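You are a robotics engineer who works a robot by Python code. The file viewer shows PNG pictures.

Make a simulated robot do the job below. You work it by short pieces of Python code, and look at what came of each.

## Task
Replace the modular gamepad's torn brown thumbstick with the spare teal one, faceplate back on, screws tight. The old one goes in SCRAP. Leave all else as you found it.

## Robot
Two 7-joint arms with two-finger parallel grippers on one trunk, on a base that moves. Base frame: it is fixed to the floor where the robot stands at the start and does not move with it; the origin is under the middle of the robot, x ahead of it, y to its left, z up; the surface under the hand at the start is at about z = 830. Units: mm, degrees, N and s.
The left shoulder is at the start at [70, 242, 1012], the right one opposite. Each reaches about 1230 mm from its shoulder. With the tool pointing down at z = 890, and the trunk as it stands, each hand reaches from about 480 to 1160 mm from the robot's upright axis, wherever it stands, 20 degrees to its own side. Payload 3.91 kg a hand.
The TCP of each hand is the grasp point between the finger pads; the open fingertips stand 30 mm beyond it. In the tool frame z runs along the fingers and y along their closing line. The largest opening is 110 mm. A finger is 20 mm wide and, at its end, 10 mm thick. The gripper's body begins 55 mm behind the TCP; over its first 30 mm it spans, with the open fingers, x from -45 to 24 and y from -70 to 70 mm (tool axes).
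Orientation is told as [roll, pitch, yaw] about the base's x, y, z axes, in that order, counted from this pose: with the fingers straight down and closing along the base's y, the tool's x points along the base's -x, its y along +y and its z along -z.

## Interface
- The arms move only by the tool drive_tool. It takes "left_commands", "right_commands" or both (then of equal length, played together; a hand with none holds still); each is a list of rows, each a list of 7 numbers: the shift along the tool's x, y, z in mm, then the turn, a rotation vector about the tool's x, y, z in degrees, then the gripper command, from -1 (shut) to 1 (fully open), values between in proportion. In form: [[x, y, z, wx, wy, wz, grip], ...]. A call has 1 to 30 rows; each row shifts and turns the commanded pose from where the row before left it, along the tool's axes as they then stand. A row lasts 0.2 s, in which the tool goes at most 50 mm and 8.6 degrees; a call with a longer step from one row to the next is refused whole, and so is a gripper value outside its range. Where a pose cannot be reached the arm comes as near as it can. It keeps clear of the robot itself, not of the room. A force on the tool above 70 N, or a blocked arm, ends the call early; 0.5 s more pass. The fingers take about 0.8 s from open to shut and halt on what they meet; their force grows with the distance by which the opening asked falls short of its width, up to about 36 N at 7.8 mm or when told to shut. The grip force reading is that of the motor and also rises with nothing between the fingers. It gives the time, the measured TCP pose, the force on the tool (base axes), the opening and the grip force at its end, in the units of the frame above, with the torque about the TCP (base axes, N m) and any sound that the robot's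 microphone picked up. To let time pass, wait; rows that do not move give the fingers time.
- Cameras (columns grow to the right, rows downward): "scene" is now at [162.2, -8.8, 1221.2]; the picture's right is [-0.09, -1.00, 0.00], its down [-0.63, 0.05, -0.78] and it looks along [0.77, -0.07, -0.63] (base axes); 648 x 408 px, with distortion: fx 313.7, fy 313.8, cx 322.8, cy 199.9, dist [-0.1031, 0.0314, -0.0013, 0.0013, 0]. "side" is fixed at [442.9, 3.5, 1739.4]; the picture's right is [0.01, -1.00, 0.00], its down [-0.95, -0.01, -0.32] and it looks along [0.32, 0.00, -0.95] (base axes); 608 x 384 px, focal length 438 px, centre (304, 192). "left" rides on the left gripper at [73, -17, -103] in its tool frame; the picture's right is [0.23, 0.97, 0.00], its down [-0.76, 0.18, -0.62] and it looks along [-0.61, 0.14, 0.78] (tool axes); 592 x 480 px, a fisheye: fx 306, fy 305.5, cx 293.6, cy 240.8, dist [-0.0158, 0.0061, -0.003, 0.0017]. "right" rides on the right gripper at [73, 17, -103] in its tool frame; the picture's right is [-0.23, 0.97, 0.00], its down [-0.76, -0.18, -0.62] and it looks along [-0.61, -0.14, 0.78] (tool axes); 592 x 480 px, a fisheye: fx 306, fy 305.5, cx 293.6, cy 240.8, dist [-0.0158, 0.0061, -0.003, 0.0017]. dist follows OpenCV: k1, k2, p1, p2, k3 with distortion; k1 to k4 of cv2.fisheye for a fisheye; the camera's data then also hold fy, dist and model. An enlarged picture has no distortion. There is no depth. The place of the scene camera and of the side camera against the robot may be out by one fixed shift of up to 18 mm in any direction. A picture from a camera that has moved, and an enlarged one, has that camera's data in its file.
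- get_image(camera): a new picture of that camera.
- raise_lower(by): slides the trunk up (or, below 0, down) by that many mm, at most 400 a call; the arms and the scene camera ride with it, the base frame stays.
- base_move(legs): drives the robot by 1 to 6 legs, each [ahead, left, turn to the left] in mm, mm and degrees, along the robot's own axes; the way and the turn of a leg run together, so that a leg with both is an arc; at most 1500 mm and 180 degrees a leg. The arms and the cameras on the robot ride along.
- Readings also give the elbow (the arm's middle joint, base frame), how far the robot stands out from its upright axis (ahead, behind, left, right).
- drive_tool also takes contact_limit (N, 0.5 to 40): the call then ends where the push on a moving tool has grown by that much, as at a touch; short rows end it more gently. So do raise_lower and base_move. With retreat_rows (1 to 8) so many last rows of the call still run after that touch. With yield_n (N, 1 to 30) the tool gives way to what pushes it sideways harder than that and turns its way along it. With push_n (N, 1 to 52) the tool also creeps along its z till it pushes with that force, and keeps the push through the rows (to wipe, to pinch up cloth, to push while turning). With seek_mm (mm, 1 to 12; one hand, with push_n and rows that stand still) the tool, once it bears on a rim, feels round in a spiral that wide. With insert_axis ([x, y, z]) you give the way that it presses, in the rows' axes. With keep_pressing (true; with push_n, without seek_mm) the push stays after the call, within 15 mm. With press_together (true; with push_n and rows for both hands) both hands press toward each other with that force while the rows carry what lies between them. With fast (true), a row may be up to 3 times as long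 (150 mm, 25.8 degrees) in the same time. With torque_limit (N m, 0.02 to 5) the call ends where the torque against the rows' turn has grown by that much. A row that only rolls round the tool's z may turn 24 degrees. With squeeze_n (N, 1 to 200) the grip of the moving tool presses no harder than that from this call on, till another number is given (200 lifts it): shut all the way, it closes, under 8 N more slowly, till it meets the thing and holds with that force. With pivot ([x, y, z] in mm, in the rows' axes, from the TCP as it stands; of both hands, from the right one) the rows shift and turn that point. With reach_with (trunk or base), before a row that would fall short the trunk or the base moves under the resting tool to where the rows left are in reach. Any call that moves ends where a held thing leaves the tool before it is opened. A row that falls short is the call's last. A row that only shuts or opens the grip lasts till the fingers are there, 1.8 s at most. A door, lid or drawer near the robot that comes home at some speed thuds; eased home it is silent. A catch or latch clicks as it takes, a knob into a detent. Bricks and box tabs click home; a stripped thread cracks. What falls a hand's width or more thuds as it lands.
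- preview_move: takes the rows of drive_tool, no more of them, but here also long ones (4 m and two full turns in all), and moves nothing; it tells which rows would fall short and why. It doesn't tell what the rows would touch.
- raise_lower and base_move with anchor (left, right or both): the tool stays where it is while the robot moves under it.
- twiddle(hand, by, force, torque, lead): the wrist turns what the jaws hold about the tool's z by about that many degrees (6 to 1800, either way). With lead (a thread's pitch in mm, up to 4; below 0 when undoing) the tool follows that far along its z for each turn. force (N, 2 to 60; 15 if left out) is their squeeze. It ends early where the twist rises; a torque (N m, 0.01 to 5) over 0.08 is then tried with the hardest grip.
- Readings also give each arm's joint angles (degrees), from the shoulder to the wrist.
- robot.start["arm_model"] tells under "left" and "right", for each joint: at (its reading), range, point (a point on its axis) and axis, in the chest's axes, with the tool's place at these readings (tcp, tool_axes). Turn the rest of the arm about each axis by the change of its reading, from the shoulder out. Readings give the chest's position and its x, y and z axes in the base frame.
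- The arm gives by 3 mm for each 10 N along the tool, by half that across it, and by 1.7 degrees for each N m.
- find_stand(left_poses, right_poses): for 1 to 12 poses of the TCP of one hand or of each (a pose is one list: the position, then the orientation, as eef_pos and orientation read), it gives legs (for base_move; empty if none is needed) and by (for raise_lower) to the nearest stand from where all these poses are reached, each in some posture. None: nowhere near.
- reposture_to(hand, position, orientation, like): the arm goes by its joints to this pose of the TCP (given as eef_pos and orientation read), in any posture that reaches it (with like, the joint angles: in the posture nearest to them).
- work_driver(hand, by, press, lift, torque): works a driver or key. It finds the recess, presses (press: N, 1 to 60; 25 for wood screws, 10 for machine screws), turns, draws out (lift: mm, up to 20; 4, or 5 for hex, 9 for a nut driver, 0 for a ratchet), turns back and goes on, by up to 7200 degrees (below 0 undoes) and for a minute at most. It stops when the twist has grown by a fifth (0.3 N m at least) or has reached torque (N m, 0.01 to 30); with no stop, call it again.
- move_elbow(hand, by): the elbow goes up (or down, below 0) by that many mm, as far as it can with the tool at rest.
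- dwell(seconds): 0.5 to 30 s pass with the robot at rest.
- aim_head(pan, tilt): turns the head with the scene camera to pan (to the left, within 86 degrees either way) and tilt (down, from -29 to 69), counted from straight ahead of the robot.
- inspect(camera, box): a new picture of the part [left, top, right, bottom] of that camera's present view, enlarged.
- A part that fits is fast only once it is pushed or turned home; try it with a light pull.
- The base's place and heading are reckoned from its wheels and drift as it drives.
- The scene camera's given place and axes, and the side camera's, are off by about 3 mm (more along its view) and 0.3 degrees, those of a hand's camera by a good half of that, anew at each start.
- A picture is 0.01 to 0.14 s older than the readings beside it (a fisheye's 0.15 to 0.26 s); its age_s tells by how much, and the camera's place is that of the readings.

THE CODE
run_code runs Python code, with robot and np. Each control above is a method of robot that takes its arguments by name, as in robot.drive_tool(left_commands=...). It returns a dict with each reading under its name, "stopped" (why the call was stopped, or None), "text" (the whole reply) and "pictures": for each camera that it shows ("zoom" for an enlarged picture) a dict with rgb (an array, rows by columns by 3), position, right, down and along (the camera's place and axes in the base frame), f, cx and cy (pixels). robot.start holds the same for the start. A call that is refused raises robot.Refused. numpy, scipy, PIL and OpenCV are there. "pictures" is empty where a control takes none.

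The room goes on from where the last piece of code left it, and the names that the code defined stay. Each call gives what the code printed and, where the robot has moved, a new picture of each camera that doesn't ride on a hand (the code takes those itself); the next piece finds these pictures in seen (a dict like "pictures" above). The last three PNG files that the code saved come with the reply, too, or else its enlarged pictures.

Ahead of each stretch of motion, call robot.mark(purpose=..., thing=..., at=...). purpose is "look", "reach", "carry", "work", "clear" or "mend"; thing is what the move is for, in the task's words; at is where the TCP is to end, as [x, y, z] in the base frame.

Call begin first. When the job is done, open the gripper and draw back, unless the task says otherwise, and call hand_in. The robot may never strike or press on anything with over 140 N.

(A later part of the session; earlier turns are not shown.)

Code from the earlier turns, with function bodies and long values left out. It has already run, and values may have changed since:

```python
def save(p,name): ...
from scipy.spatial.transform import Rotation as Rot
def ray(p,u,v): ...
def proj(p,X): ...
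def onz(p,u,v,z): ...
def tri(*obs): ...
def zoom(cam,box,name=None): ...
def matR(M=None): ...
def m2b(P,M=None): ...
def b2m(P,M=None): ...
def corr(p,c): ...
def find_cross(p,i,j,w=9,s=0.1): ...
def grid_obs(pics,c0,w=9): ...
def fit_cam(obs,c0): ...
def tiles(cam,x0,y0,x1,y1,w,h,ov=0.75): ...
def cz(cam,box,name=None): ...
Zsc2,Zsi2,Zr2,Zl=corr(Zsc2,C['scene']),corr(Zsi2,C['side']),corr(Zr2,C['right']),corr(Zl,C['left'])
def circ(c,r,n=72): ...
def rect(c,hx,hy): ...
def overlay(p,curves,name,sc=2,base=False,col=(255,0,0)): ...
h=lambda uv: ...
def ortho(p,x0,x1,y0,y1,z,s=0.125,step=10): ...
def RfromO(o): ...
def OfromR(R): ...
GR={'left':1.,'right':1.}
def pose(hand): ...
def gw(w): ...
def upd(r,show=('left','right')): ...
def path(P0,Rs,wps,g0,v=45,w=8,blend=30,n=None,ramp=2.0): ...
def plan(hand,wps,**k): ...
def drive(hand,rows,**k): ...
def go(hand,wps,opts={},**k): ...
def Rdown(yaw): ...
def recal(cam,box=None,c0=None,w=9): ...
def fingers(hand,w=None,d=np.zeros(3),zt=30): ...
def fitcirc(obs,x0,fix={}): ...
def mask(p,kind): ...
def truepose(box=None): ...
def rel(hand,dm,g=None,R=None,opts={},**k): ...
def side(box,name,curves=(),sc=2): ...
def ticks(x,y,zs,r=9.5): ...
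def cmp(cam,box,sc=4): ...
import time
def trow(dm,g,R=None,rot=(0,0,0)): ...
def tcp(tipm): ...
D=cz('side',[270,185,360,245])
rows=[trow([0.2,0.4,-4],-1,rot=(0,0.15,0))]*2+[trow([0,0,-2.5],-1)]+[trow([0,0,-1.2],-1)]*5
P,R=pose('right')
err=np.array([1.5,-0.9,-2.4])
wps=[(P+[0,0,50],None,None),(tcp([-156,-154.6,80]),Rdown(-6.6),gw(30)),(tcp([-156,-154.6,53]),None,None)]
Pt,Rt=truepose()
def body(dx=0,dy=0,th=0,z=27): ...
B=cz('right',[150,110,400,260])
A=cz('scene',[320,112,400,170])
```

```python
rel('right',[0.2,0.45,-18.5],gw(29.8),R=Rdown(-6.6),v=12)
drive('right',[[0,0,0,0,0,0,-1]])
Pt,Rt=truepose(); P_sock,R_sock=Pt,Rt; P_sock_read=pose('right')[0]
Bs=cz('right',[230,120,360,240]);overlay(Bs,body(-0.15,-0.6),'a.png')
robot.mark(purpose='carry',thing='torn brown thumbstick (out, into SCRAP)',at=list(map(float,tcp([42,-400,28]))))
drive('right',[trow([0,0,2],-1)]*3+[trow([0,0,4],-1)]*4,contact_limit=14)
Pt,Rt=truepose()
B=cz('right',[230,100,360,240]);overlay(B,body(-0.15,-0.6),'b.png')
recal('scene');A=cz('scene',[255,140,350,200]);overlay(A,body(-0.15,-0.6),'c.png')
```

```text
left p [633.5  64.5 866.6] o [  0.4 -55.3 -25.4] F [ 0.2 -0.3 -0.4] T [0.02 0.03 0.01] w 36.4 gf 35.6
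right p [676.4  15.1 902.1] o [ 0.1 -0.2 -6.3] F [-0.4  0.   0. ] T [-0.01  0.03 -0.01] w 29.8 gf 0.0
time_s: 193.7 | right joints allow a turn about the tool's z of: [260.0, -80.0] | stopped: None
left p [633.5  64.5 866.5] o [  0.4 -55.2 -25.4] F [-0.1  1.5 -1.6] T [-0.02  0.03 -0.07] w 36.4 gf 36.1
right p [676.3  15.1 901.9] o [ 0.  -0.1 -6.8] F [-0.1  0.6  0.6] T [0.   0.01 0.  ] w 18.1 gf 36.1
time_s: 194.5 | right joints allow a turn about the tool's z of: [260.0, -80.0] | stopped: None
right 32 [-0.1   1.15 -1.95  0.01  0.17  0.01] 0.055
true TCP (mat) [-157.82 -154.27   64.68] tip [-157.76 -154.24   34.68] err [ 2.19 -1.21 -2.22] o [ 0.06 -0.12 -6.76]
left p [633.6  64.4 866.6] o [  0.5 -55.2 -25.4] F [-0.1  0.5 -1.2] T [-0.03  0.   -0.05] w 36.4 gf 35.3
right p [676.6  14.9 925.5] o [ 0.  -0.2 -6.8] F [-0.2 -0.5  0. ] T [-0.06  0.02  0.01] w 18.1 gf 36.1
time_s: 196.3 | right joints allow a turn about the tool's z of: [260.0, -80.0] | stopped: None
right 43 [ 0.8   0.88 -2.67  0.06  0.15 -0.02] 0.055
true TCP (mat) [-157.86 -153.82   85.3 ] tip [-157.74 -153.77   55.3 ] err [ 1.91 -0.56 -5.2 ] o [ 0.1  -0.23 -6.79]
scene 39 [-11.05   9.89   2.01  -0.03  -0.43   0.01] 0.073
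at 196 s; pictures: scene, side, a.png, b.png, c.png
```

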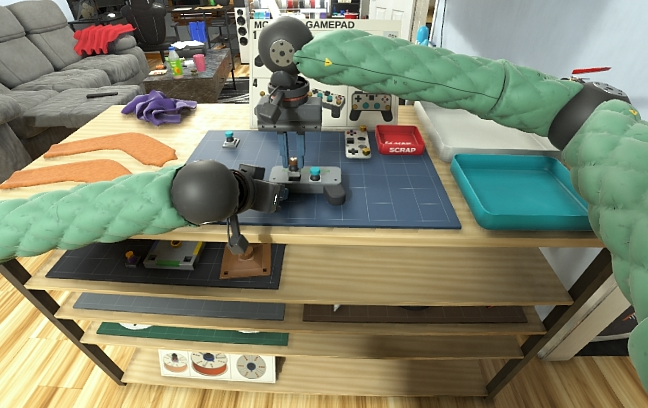

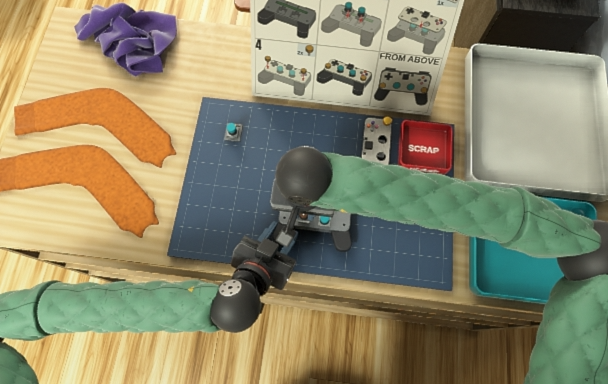

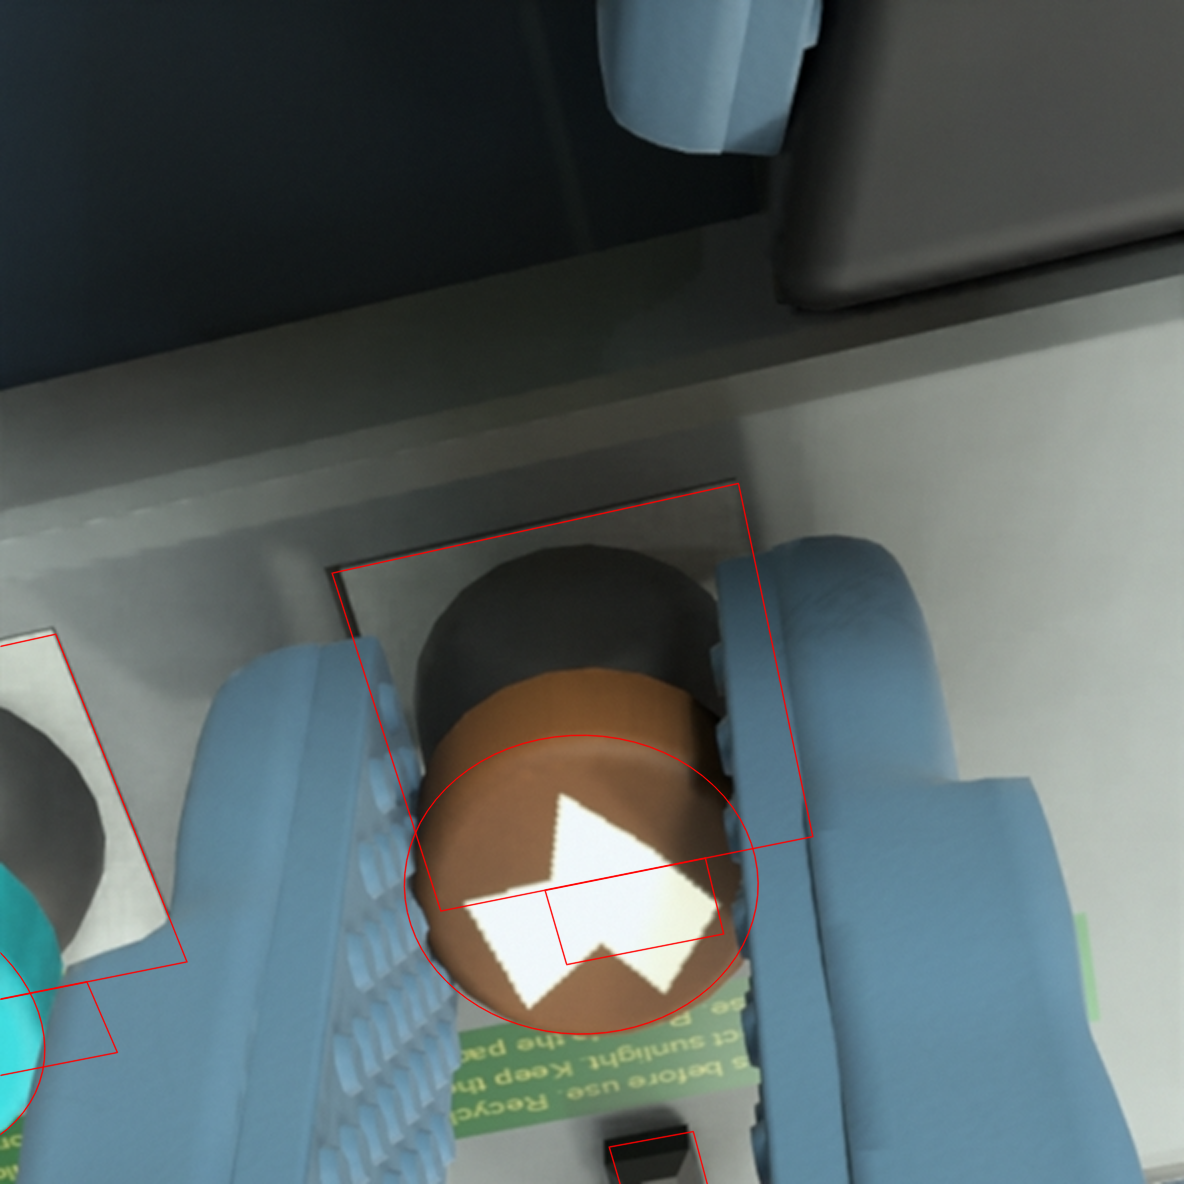

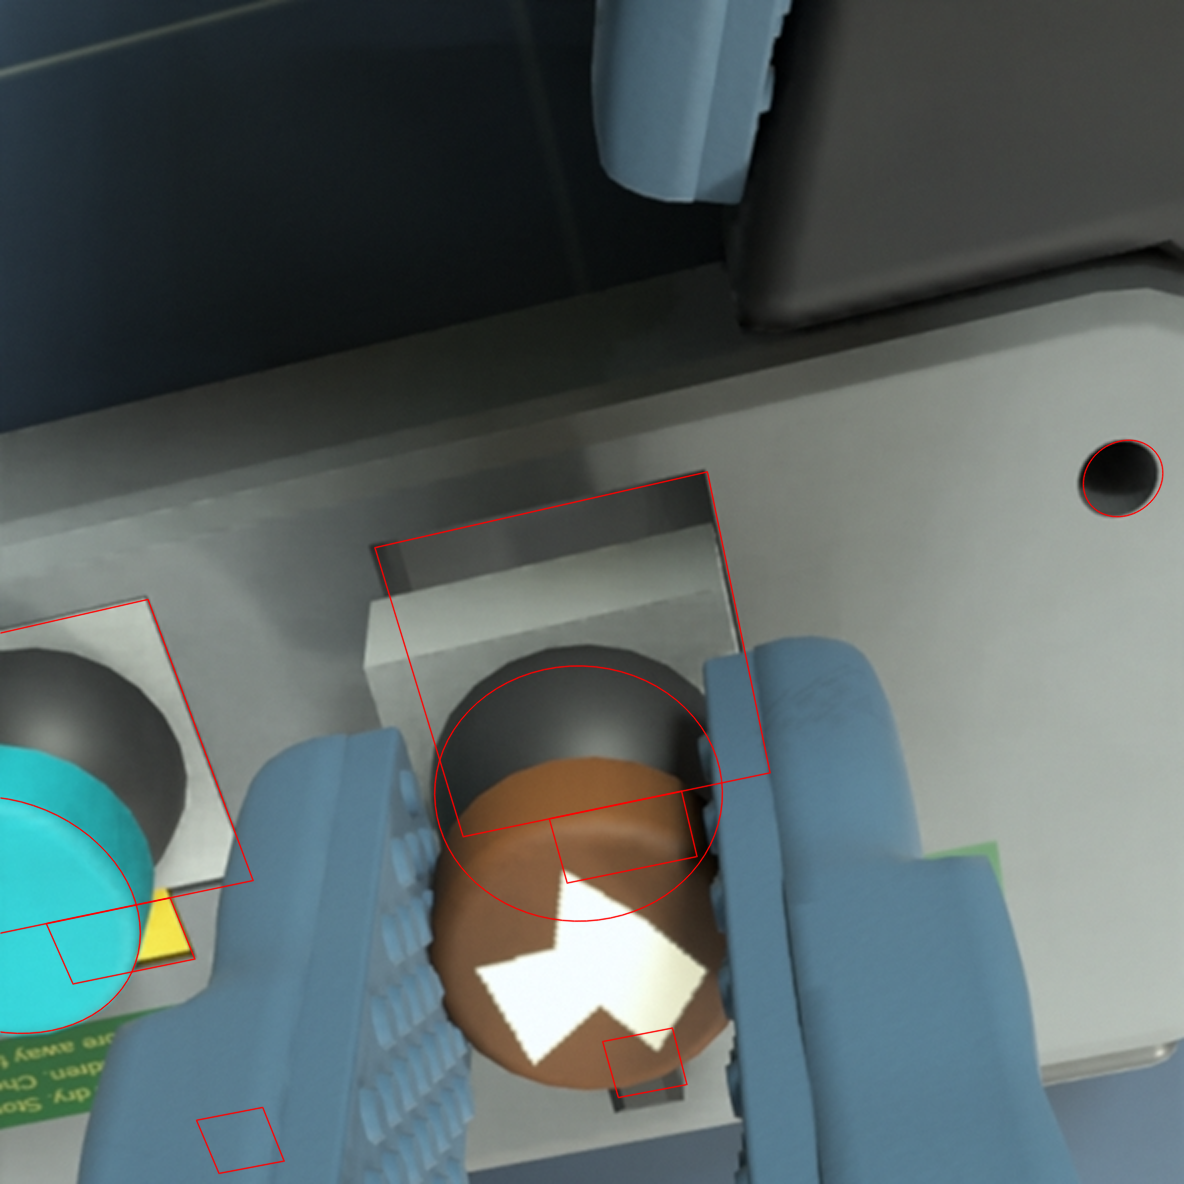

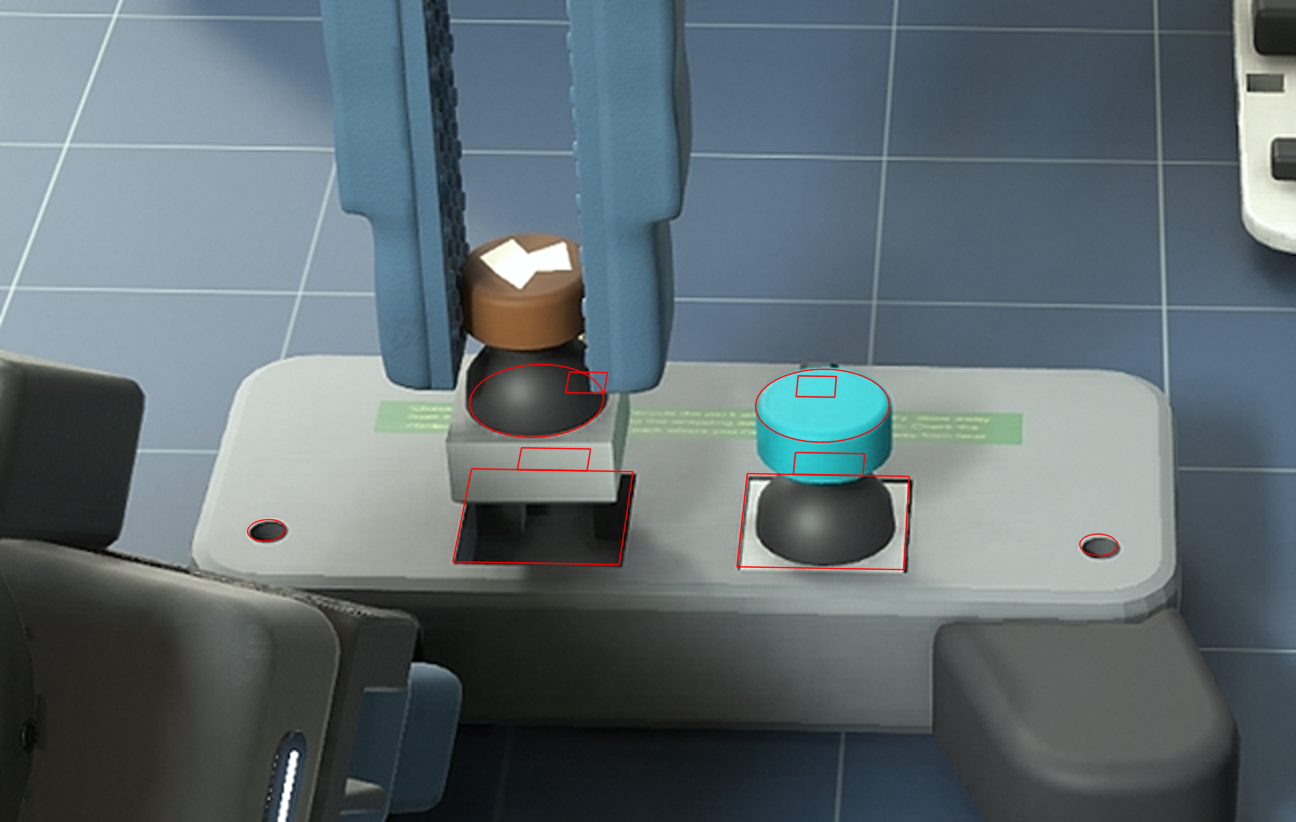

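```python
P,R=pose('right');err=np.array([1.3,-0.7,-2.2])
wps=[(P+[0,0,38],None,None),(tcp([38,-400,85]),None,None),(tcp([38,-400,28]),None,None)]
go('right',wps,blend=[20,30],v=42)
drive('right',[trow([0,0,-2.5],-1)]*4,contact_limit=2.5)
Pt,Rt=truepose()
recal('scene');A=cz('scene',[340,105,440,170]);overlay(A,[],'a.png',sc=1)
```

```text
left p [634.3  63.7 866.8] o [  0.7 -55.2 -25.4] F [-0.1  0.2 -2.3] T [0.01 0.01 0.02] w 36.4 gf 35.7
right p [ 844.9 -249.8  893.4] o [ 0.1 -0.1 -6.8] F [-0.4 -0.6  0.4] T [-0.02  0.02  0.  ] w 18.1 gf 36.1
time_s: 199.8 | right joints allow a turn about the tool's z of: [290.0, -40.0] | stopped: None
left p [634.3  63.8 866.7] o [  0.7 -55.2 -25.4] F [ 0.8 -0.1 -1.9] T [ 0.01  0.01 -0.01] w 36.4 gf 36.2
right p [ 845.1 -250.   893.1] o [ 0.1 -0.1 -6.8] F [0.4 0.3 0.4] T [-0.01  0.01  0.  ] w 18.1 gf 36.1
time_s: 200.7 | right joints allow a turn about the tool's z of: [290.0, -40.0] | stopped in row 2 (right hand): the force on the tool changed by as much as was asked; the commanded pose now lies on the row's line, as far along as the tool got | stopped: stopped in row 2 (right hand): the force on the tool changed by as much as was asked; the commanded pose now lies on the row's line, as far along as the tool got
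right 10 [ 0.7  -0.12 -0.4  -0.01  0.18 -0.05] 0.037
true TCP (mat) [  40.24 -398.54   54.4 ] tip [  40.29 -398.48   24.4 ] err [ 2.06 -1.53 -3.7 ] o [ 0.13 -0.11 -6.82]
scene 44 [-11.1    9.85   1.99  -0.03  -0.43   0.02] 0.074
at 201 s; pictures: scene, side, a.png
```

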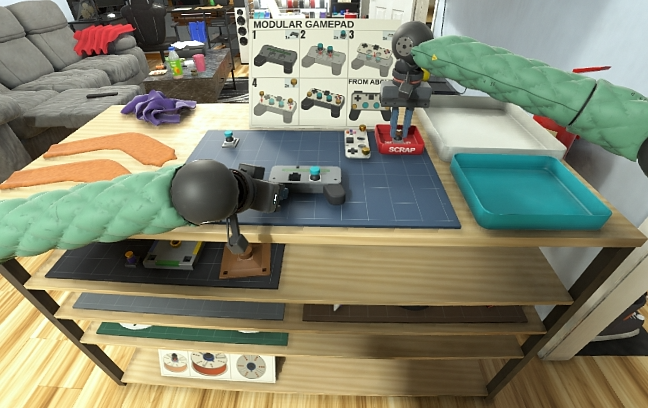

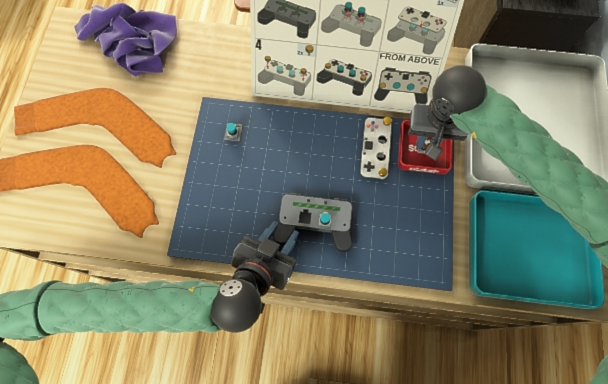

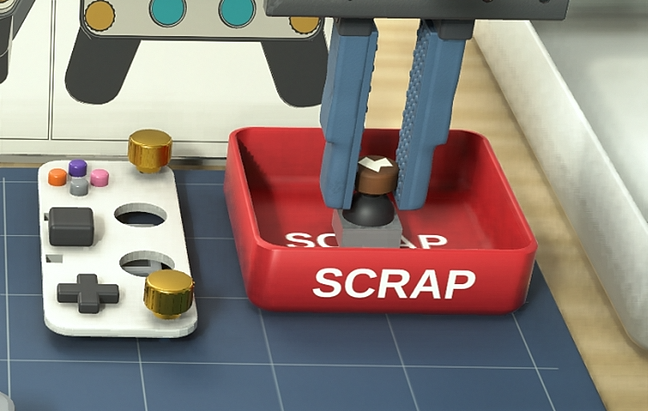

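```python
def module(x,y,ztop,th=0):
    c=[rect([0,0,-20.5],12,12),rect([0,0,-32.5],12,12),rect([15,0,-20.5],3,5),circ([0,0,0],9.5),circ([0,0,-7.5],9.5)]
    Rz=Rot.from_euler('z',th,degrees=True).as_matrix()
    return [q@Rz.T+[x,y,ztop] for q in c]
overlay(Zl,module(27,30,35),'a.png');overlay(Zsi2,module(27,30,35),'b.png')
D=cz('side',[275,190,355,240]);overlay(D,body(-0.25,-0.8),'c.png')
P,R=pose('right')
wps=[(P+[0,0,50],None,None),(tcp([27,30,74]),Rdown(-6.6),gw(32)),(tcp([27,30,42]),None,None)]
GR['right']=gw(30);rows,_,_=plan('right',wps,blend=[25,25]);GR['right']=-1
print(len(rows),robot.preview_move(right_commands=rows+[[0,0,20,0,0,0,0]])['text'])
```

```text
13 every row is in reach
at 201 s; pictures: scene, side, a.png, b.png, c.png
```

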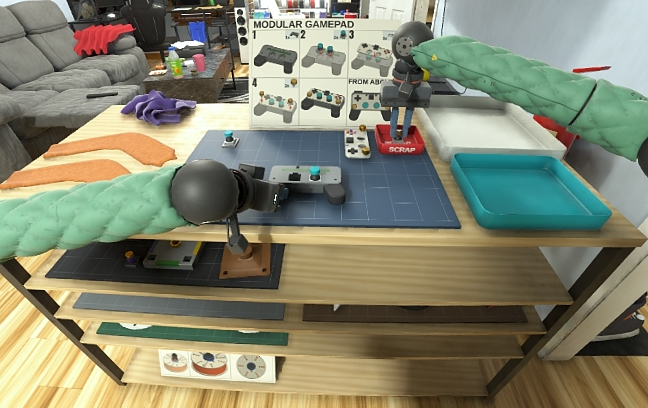

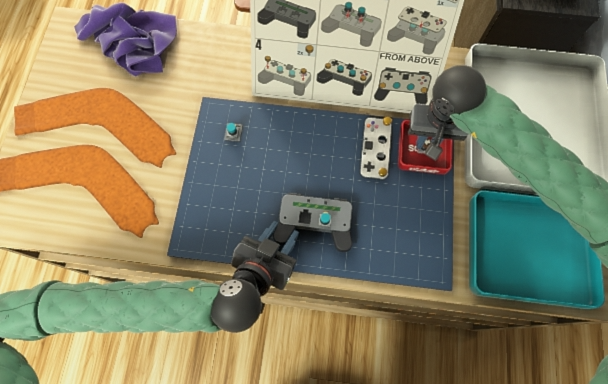

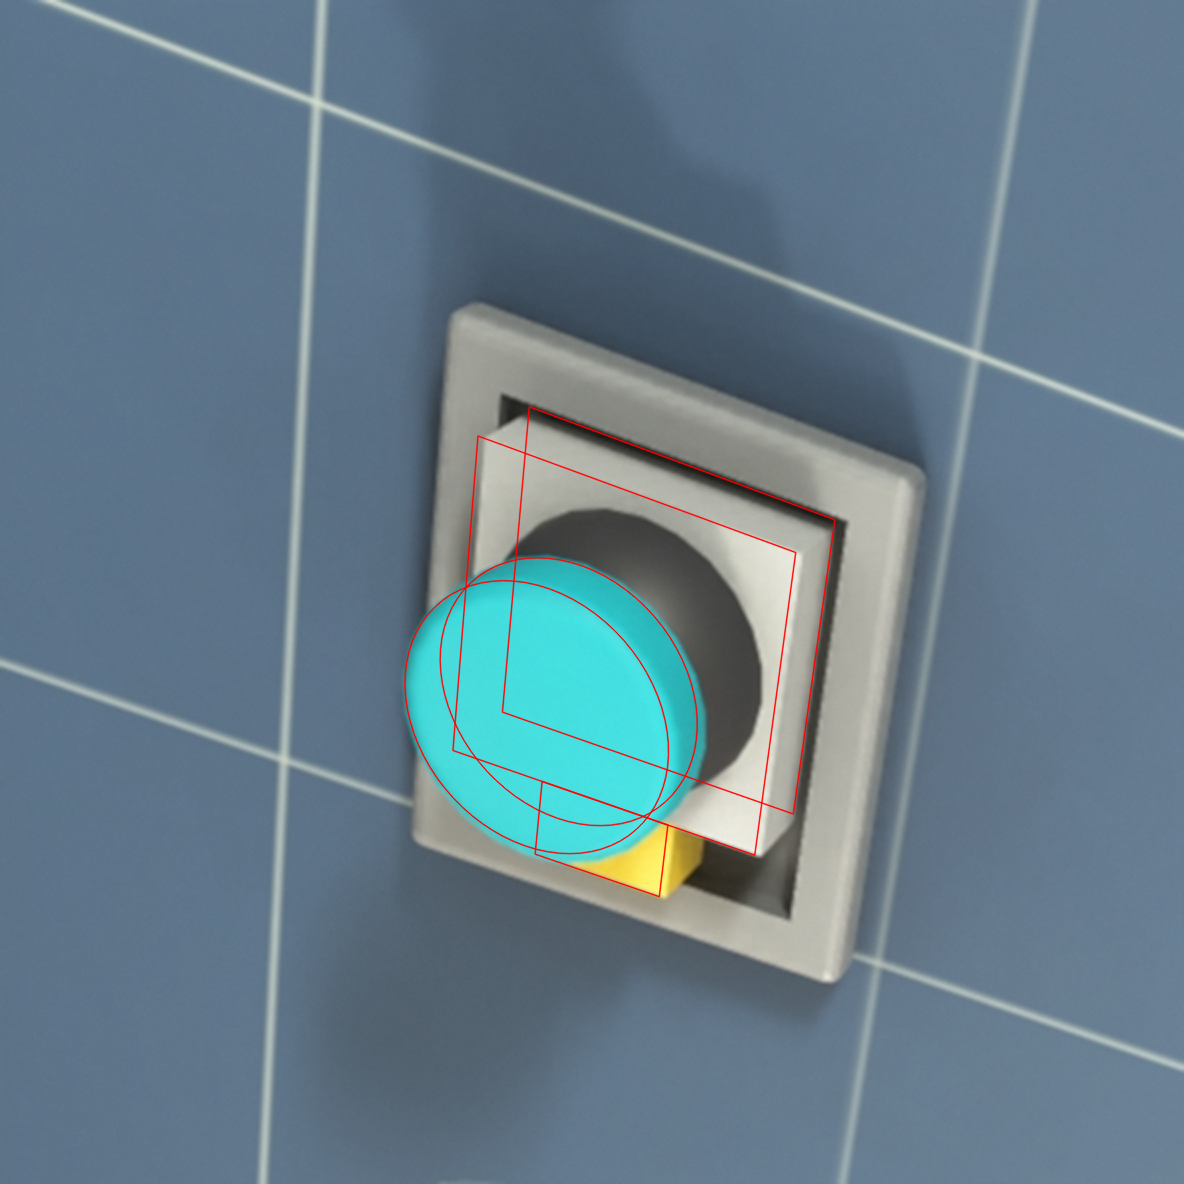

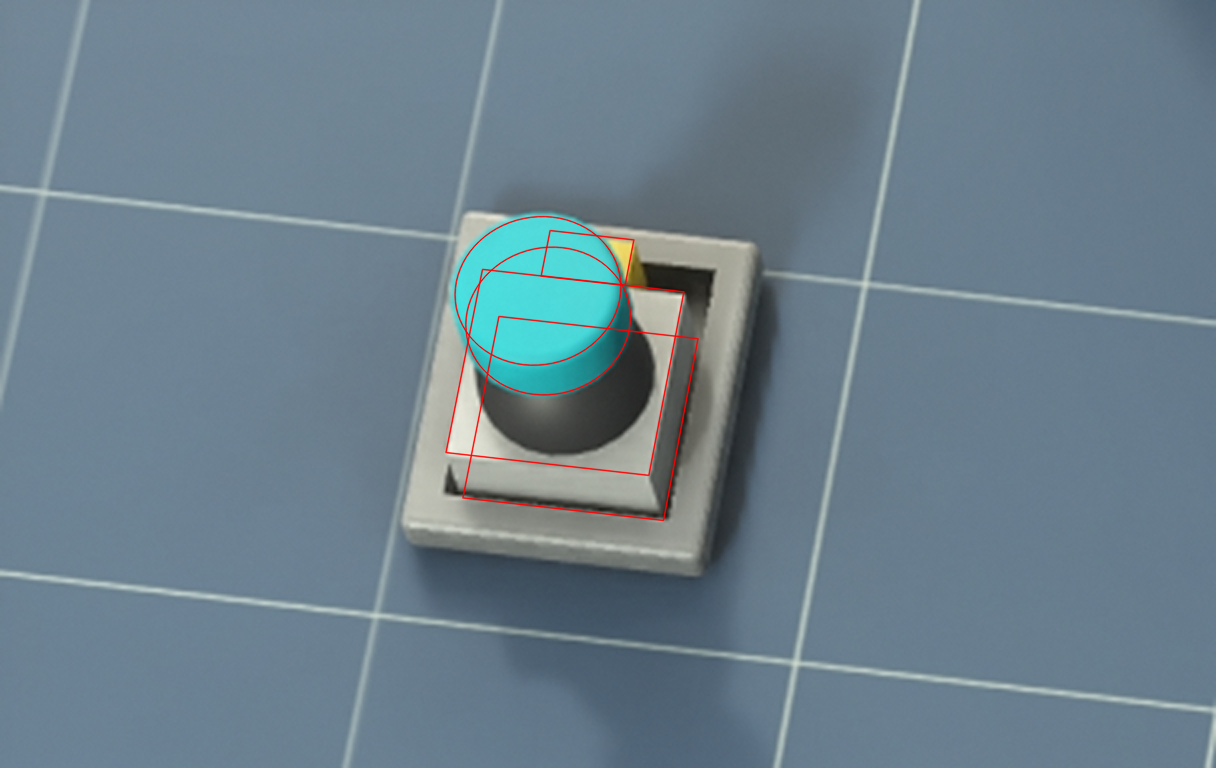

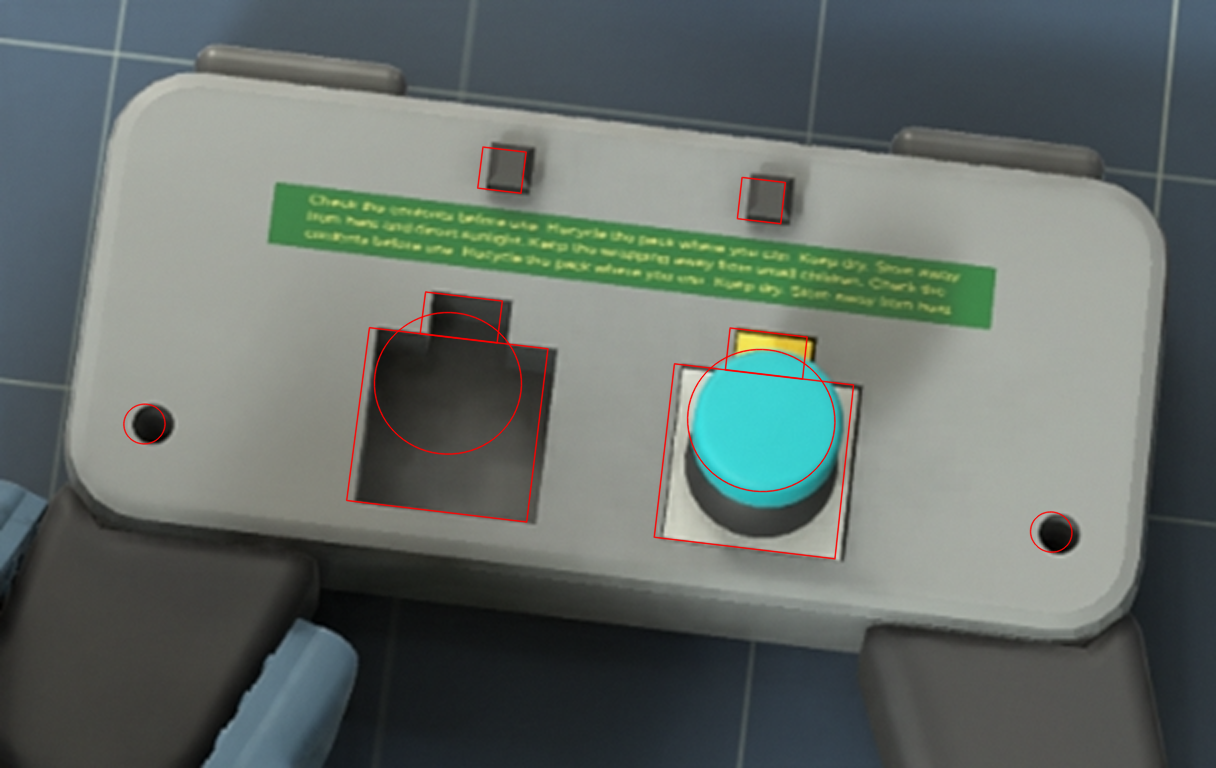

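```python
P,R=pose('right')
robot.mark(purpose='clear',thing='torn brown thumbstick (in SCRAP)',at=list(map(float,P+[0,0,40])))
drive('right',[[0,0,0,0,0,0,gw(30)]])
P,R=pose('right');err=np.array([1.8,-1.0,-2.5])
robot.mark(purpose='reach',thing='spare teal thumbstick',at=list(map(float,tcp([27,30.2,23]))))
wps=[(P+[0,0,50],None,None),(tcp([27,30.2,74]),Rdown(-6.6),gw(30)),(tcp([27,30.2,41]),None,None)]
rows,_,_=plan('right',wps,blend=[25,25]);drive('right',rows+[[0,0,0.5,0,0,0,gw(30)]])
Pt,Rt=truepose()
B=cz('right',[210,110,380,260]);overlay(B,module(27,30.2,35),'a.png')
```

```text
left p [634.2  63.7 866.8] o [  0.7 -55.2 -25.4] F [ 0.  -0.1 -2.7] T [ 0.01 -0.01  0.02] w 36.4 gf 36.1
right p [ 846.3 -250.9  890.7] o [ 0.1 -0.1 -6.8] F [ 0.   0.5 -1. ] T [-0.01  0.02 -0.01] w 30.1 gf 0.0
time_s: 201.5 | right joints allow a turn about the tool's z of: [290.0, -40.0] | stopped: None
left p [633.7  65.1 866. ] o [  0.7 -55.2 -25.3] F [ 0.5 -0.1 -2. ] T [0.05 0.   0.  ] w 36.4 gf 36.4
right p [878.9 176.  909.9] o [-0.2  0.2 -6.3] F [-0.3 -0.4 -0.2] T [0.04 0.02 0.  ] w 30.1 gf 0.1
time_s: 205.2 | right joints allow a turn about the tool's z of: [280.0, -60.0] | stopped: None
right 29 [ 0.79  1.79 -1.84 -0.04  0.17 -0.03] 0.034
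true TCP (mat) [24.35 30.63 72.19] tip [24.26 30.53 42.19] err [ 1.81  0.63 -2.71] o [-0.19  0.18 -6.29]
at 205 s; pictures: scene, side, a.png
```

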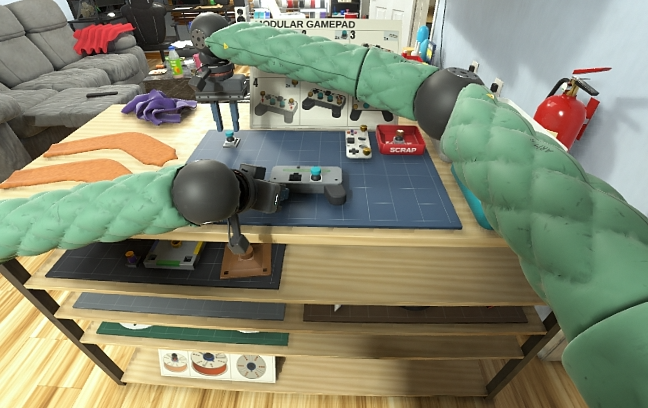

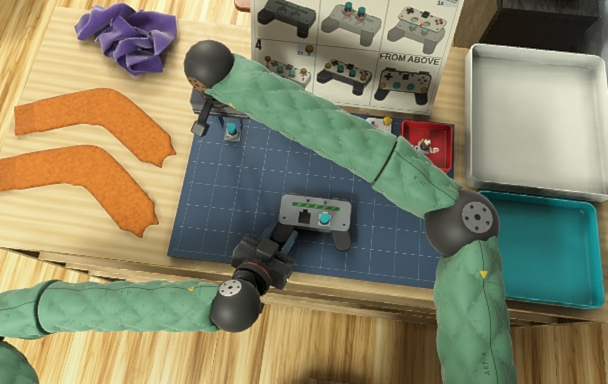

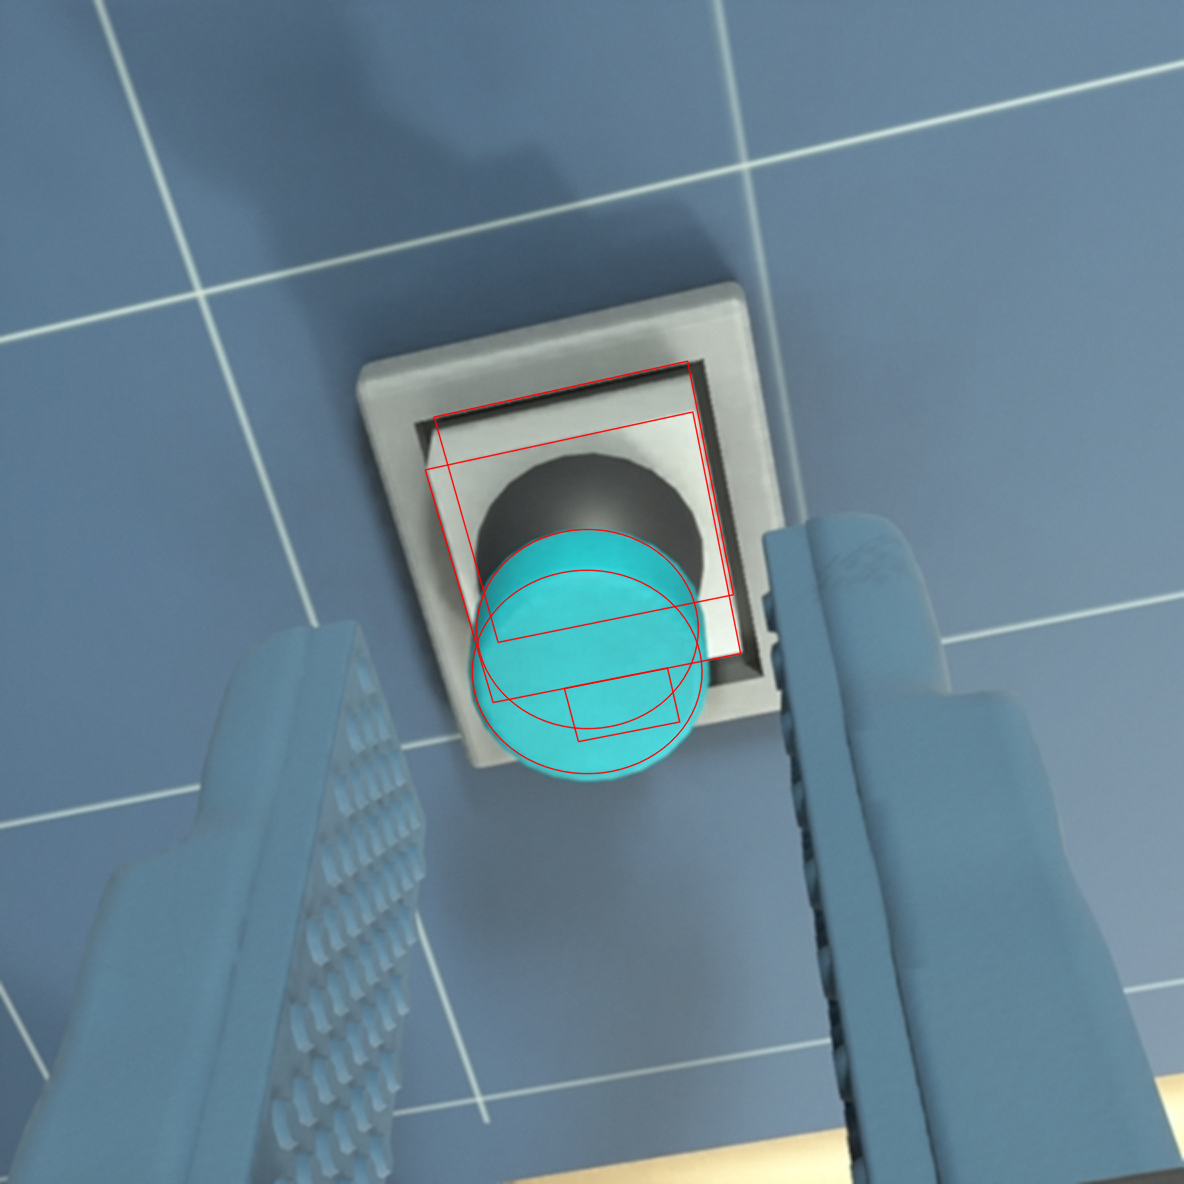

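```python
rel('right',[2.7,-0.3,-19],gw(30),R=Rdown(-6.6),v=12)
drive('right',[[0,0,0,0,0,0,-1]])
Pt,Rt=truepose(); P_g,R_g=Pt,Rt
Bg=cz('right',[230,120,360,240]);overlay(Bg,module(27.05,30.25,35),'a.png')
tipg=b2m(Pt+30*Rt[:,2]); off=tipg-[27.05,tipg[1],2.5]; print(off)
P,R=pose('right');err=np.array([2.1,-1.0,-2.3])
robot.mark(purpose='carry',thing='spare teal thumbstick (into the left socket)',at=list(map(float,tcp(off+[-156.2,-154.7,15]))))
wps=[(P+[0,0,55],None,None),(tcp(off+[-156.2,-154.7,62]),None,None),(tcp(off+[-156.2,-154.7,34]),None,None)]
rows,_,_=plan('right',wps,blend=[30,18],v=38);drive('right',rows+[[0,0,0.4,0,0,0,-1]])
Pt,Rt=truepose()
def held(curves,Pa,Ra,Pb,Rb): return [b2m(((m2b(c)-Pa)@Ra)@Rb.T+Pb) for c in curves]
hm=held(module(27.05,tipg[1],35),P_g,R_g,Pt,Rt);print(hm[1])
B=cz('right',[230,100,360,240]);overlay(B,body(-0.2,-0.7)+hm[:2],'b.png')
recal('scene');A=cz('scene',[268,150,330,192]);overlay(A,body(-0.2,-0.7)+hm[:2],'c.png')
```

```text
left p [633.8  65.1 866. ] o [  0.6 -55.2 -25.4] F [-0.3  0.4 -2.3] T [0.1  0.08 0.03] w 36.4 gf 35.6
right p [881.7 177.  889.7] o [ 0.2 -0.3 -6.7] F [-0.3 -1.4 -0.2] T [ 0.   -0.01 -0.02] w 30.1 gf 0.0
time_s: 206.3 | right joints allow a turn about the tool's z of: [280.0, -60.0] | stopped: None
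left p [633.7  65.1 866. ] o [  0.7 -55.2 -25.4] F [ 0.8  0.  -1.2] T [ 0.05  0.03 -0.02] w 36.4 gf 36.3
right p [881.7 177.1 890.1] o [ 0.2 -0.3 -6.7] F [ 0.2  0.4 -0.2] T [ 0.01  0.01 -0.02] w 17.9 gf 35.8
time_s: 207.1 | right joints allow a turn about the tool's z of: [280.0, -60.0] | stopped: None
right 23 [ 0.35  0.18 -1.99  0.02  0.07  0.04] 0.034
true TCP (mat) [27.67 29.5  53.57] tip [27.89 29.64 23.57] err [ 2.18 -1.98 -1.53] o [ 0.28 -0.41 -6.63]
[ 0.84  0.   21.07]
left p [633.7  64.9 866. ] o [  0.6 -55.1 -25.6] F [-0.6 -1.  -1.4] T [ 0.07  0.06 -0.05] w 36.4 gf 35.9
right p [677.9  13.8 921.9] o [ 0.2 -0.3 -6.7] F [ 0.  -0.5 -0.9] T [ 0.01 -0.01  0.  ] w 17.9 gf 36.2
time_s: 210.1 | right joints allow a turn about the tool's z of: [290.0, -80.0] | stopped: None
right 42 [ 1.29  0.1  -0.72  0.08  0.11  0.03] 0.061
true TCP (mat) [-155.22 -155.33   85.86] tip [-155.03 -155.16   55.86] err [ 3.05 -1.26 -1.04] o [ 0.33 -0.37 -6.64]
[[-143.89 -143.14   34.8 ]
 [-143.89 -167.14   34.77]
 [-167.89 -167.13   34.79]
 [-167.89 -143.13   34.81]
 [-143.89 -143.14   34.8 ]]
scene 41 [-11.06   9.92   2.12  -0.04  -0.42   0.01] 0.069
at 210 s; pictures: scene, side, a.png, b.png, c.png
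```

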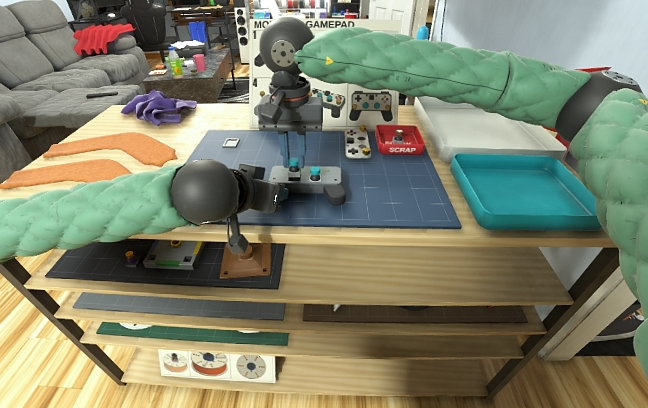

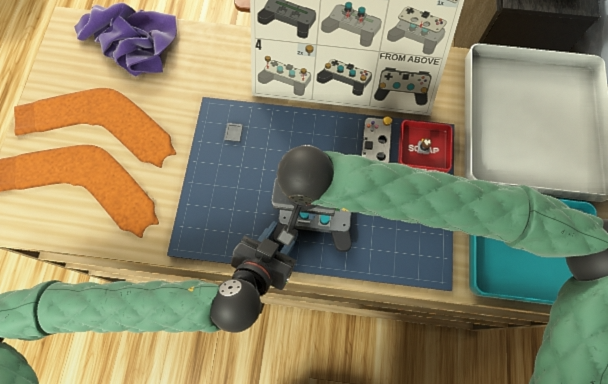

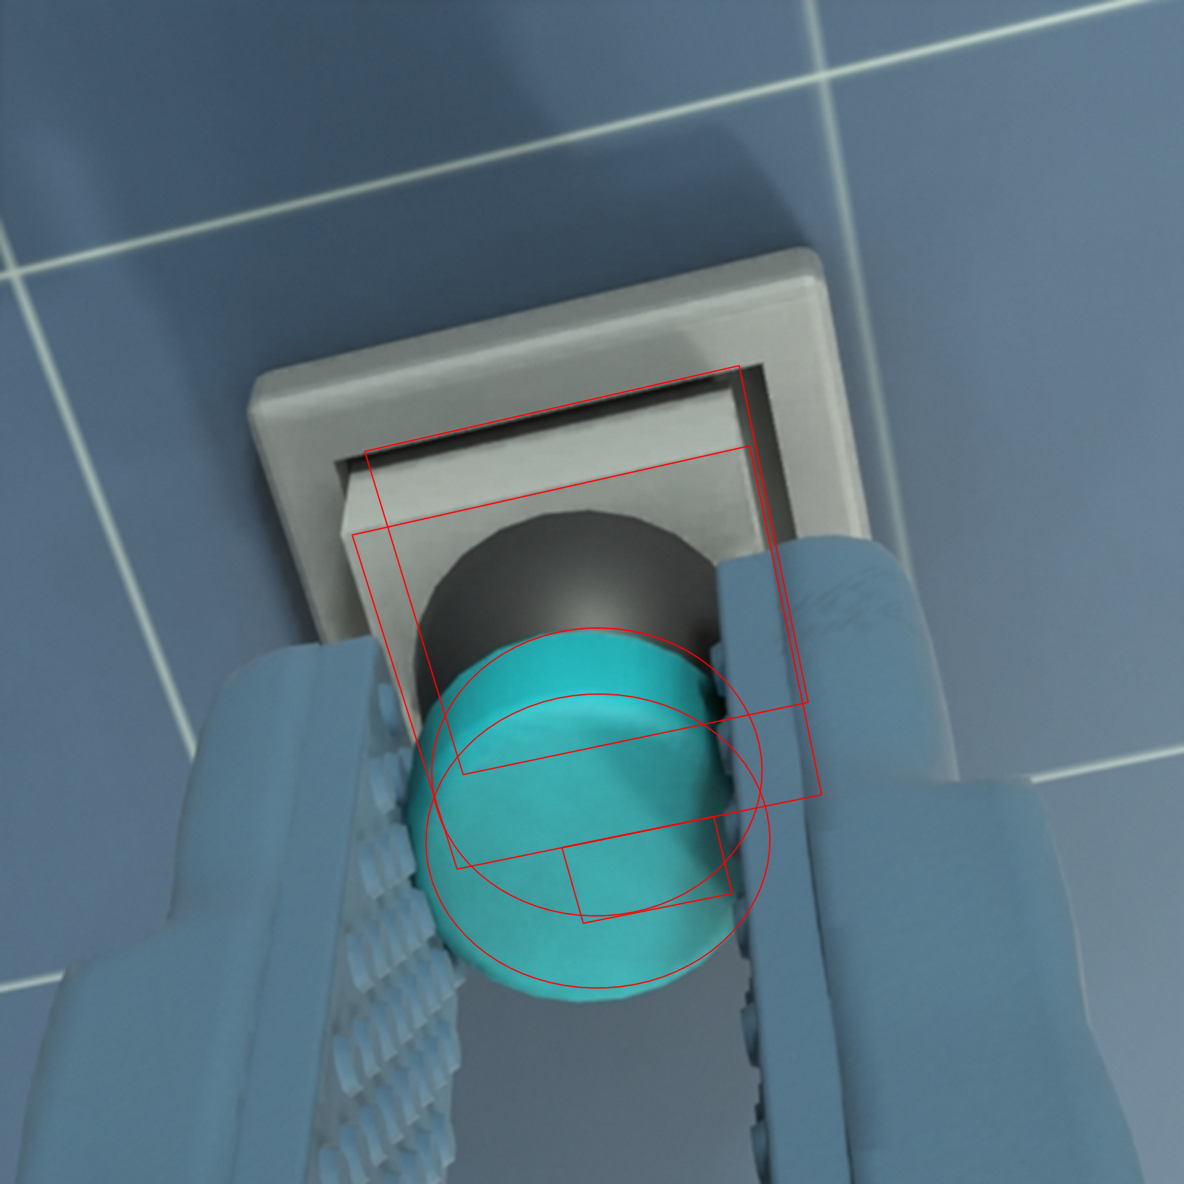

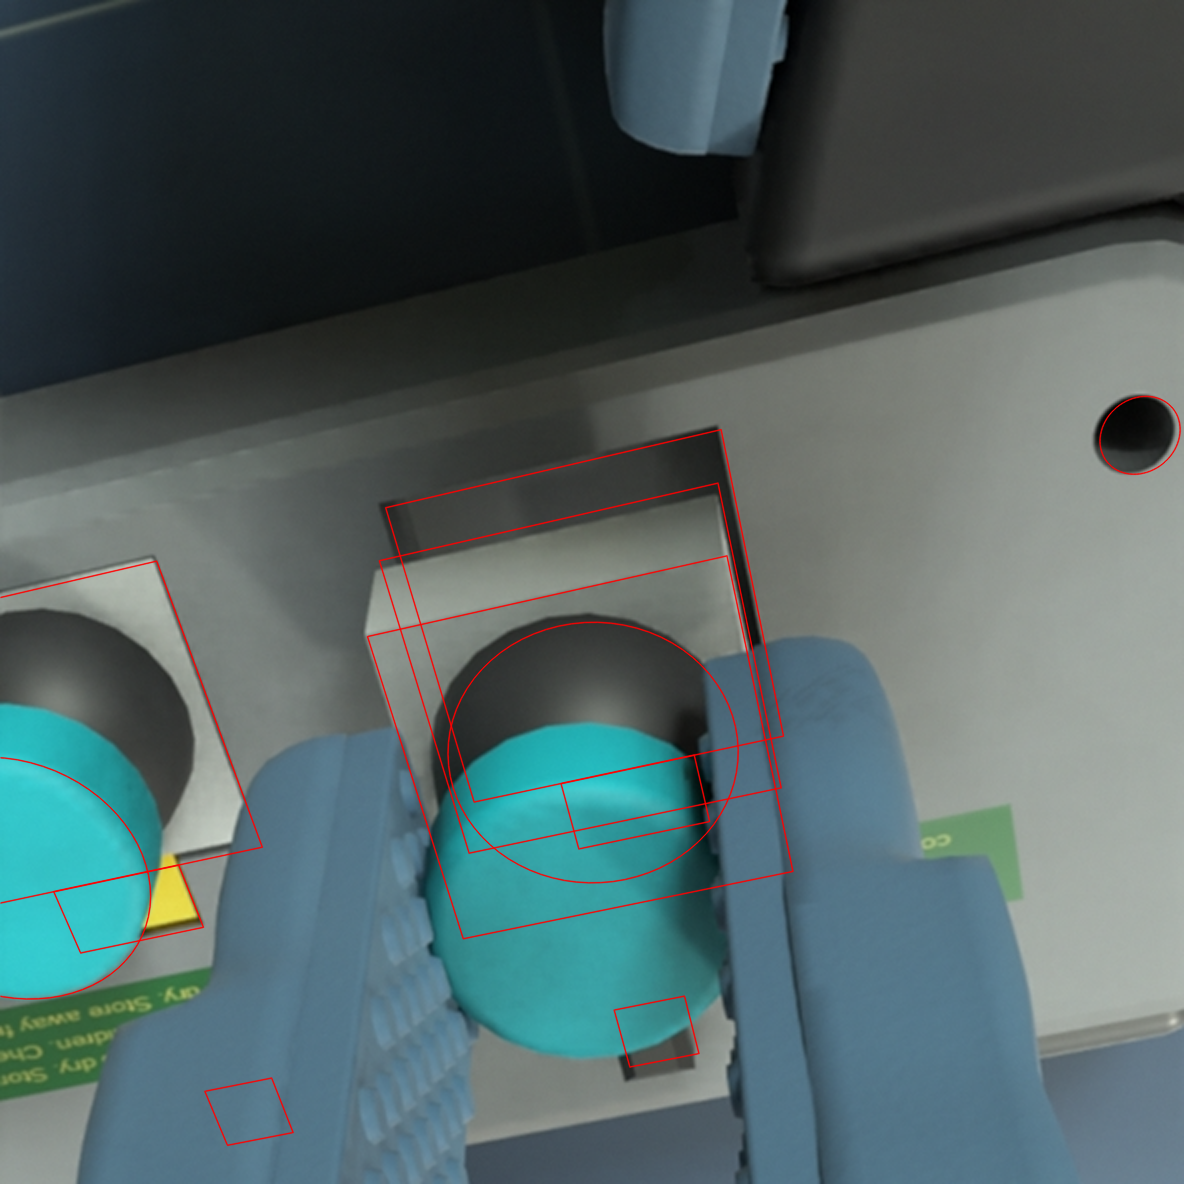

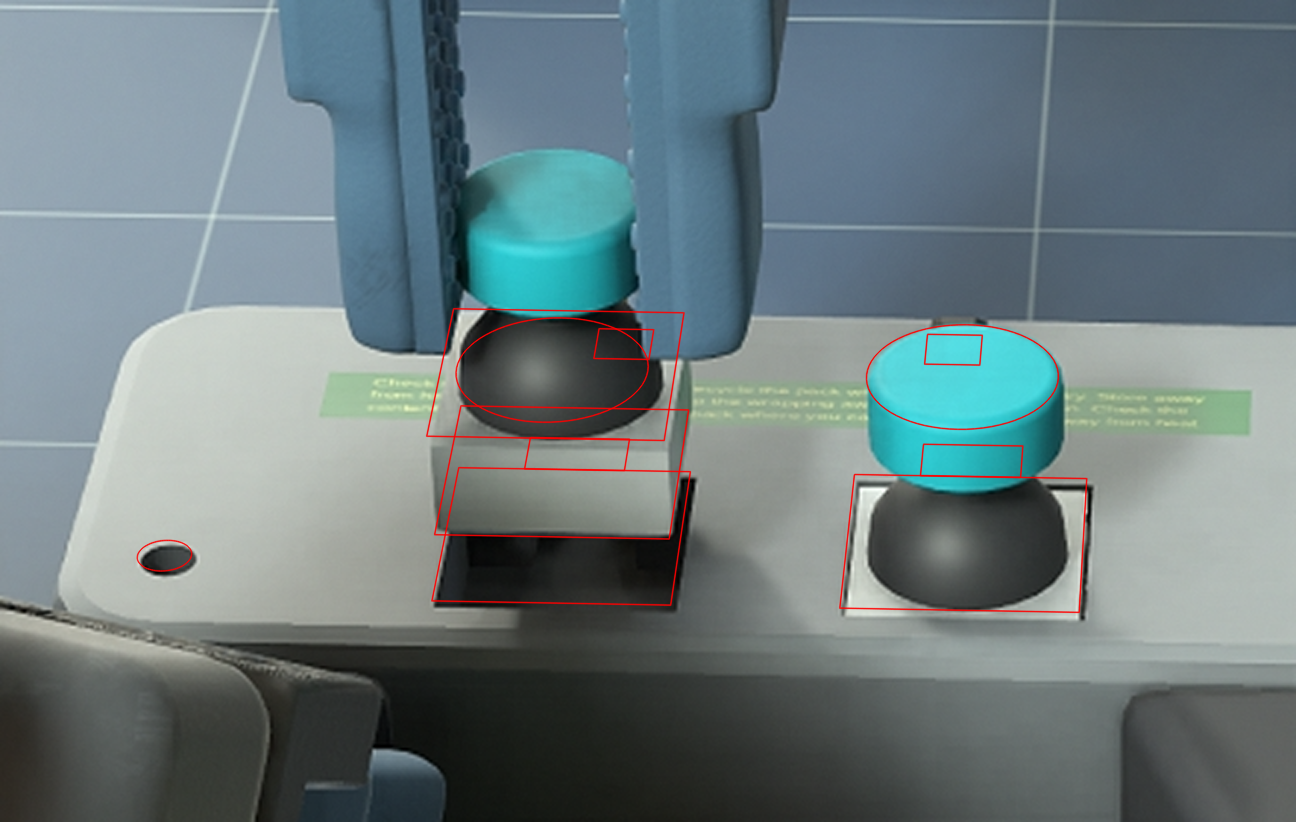

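```python
for n,a,b in [('top-y',(670,446),(364,634)),('top+y',(431,443),(725,556)),('bot-y',(673,534),(376,571)),('bot+y',(436,530),(717,494)),('sock-y',(677,610),(379,504)),('sock+y',(433,606),(719,426))]:
    X,e=tri((A,*h(a)),(B,*h(b)));print(n,b2m(X),e)
E=side([195,190,275,270],'a.png',[],sc=2)
```

```text
top-y [-167.63 -167.61   45.88] [0.12, 0.12]
top+y [-167.3  -143.39   45.57] [0.09, 0.09]
bot-y [-167.27 -167.53   34.97] [0.0, 0.0]
bot+y [-167.18 -143.3    34.9 ] [0.05, 0.05]
sock-y [-168.58 -167.59   26.38] [0.1, 0.1]
sock+y [-168.51 -142.51   26.34] [0.01, 0.01]
at 210 s; pictures: a.png
```

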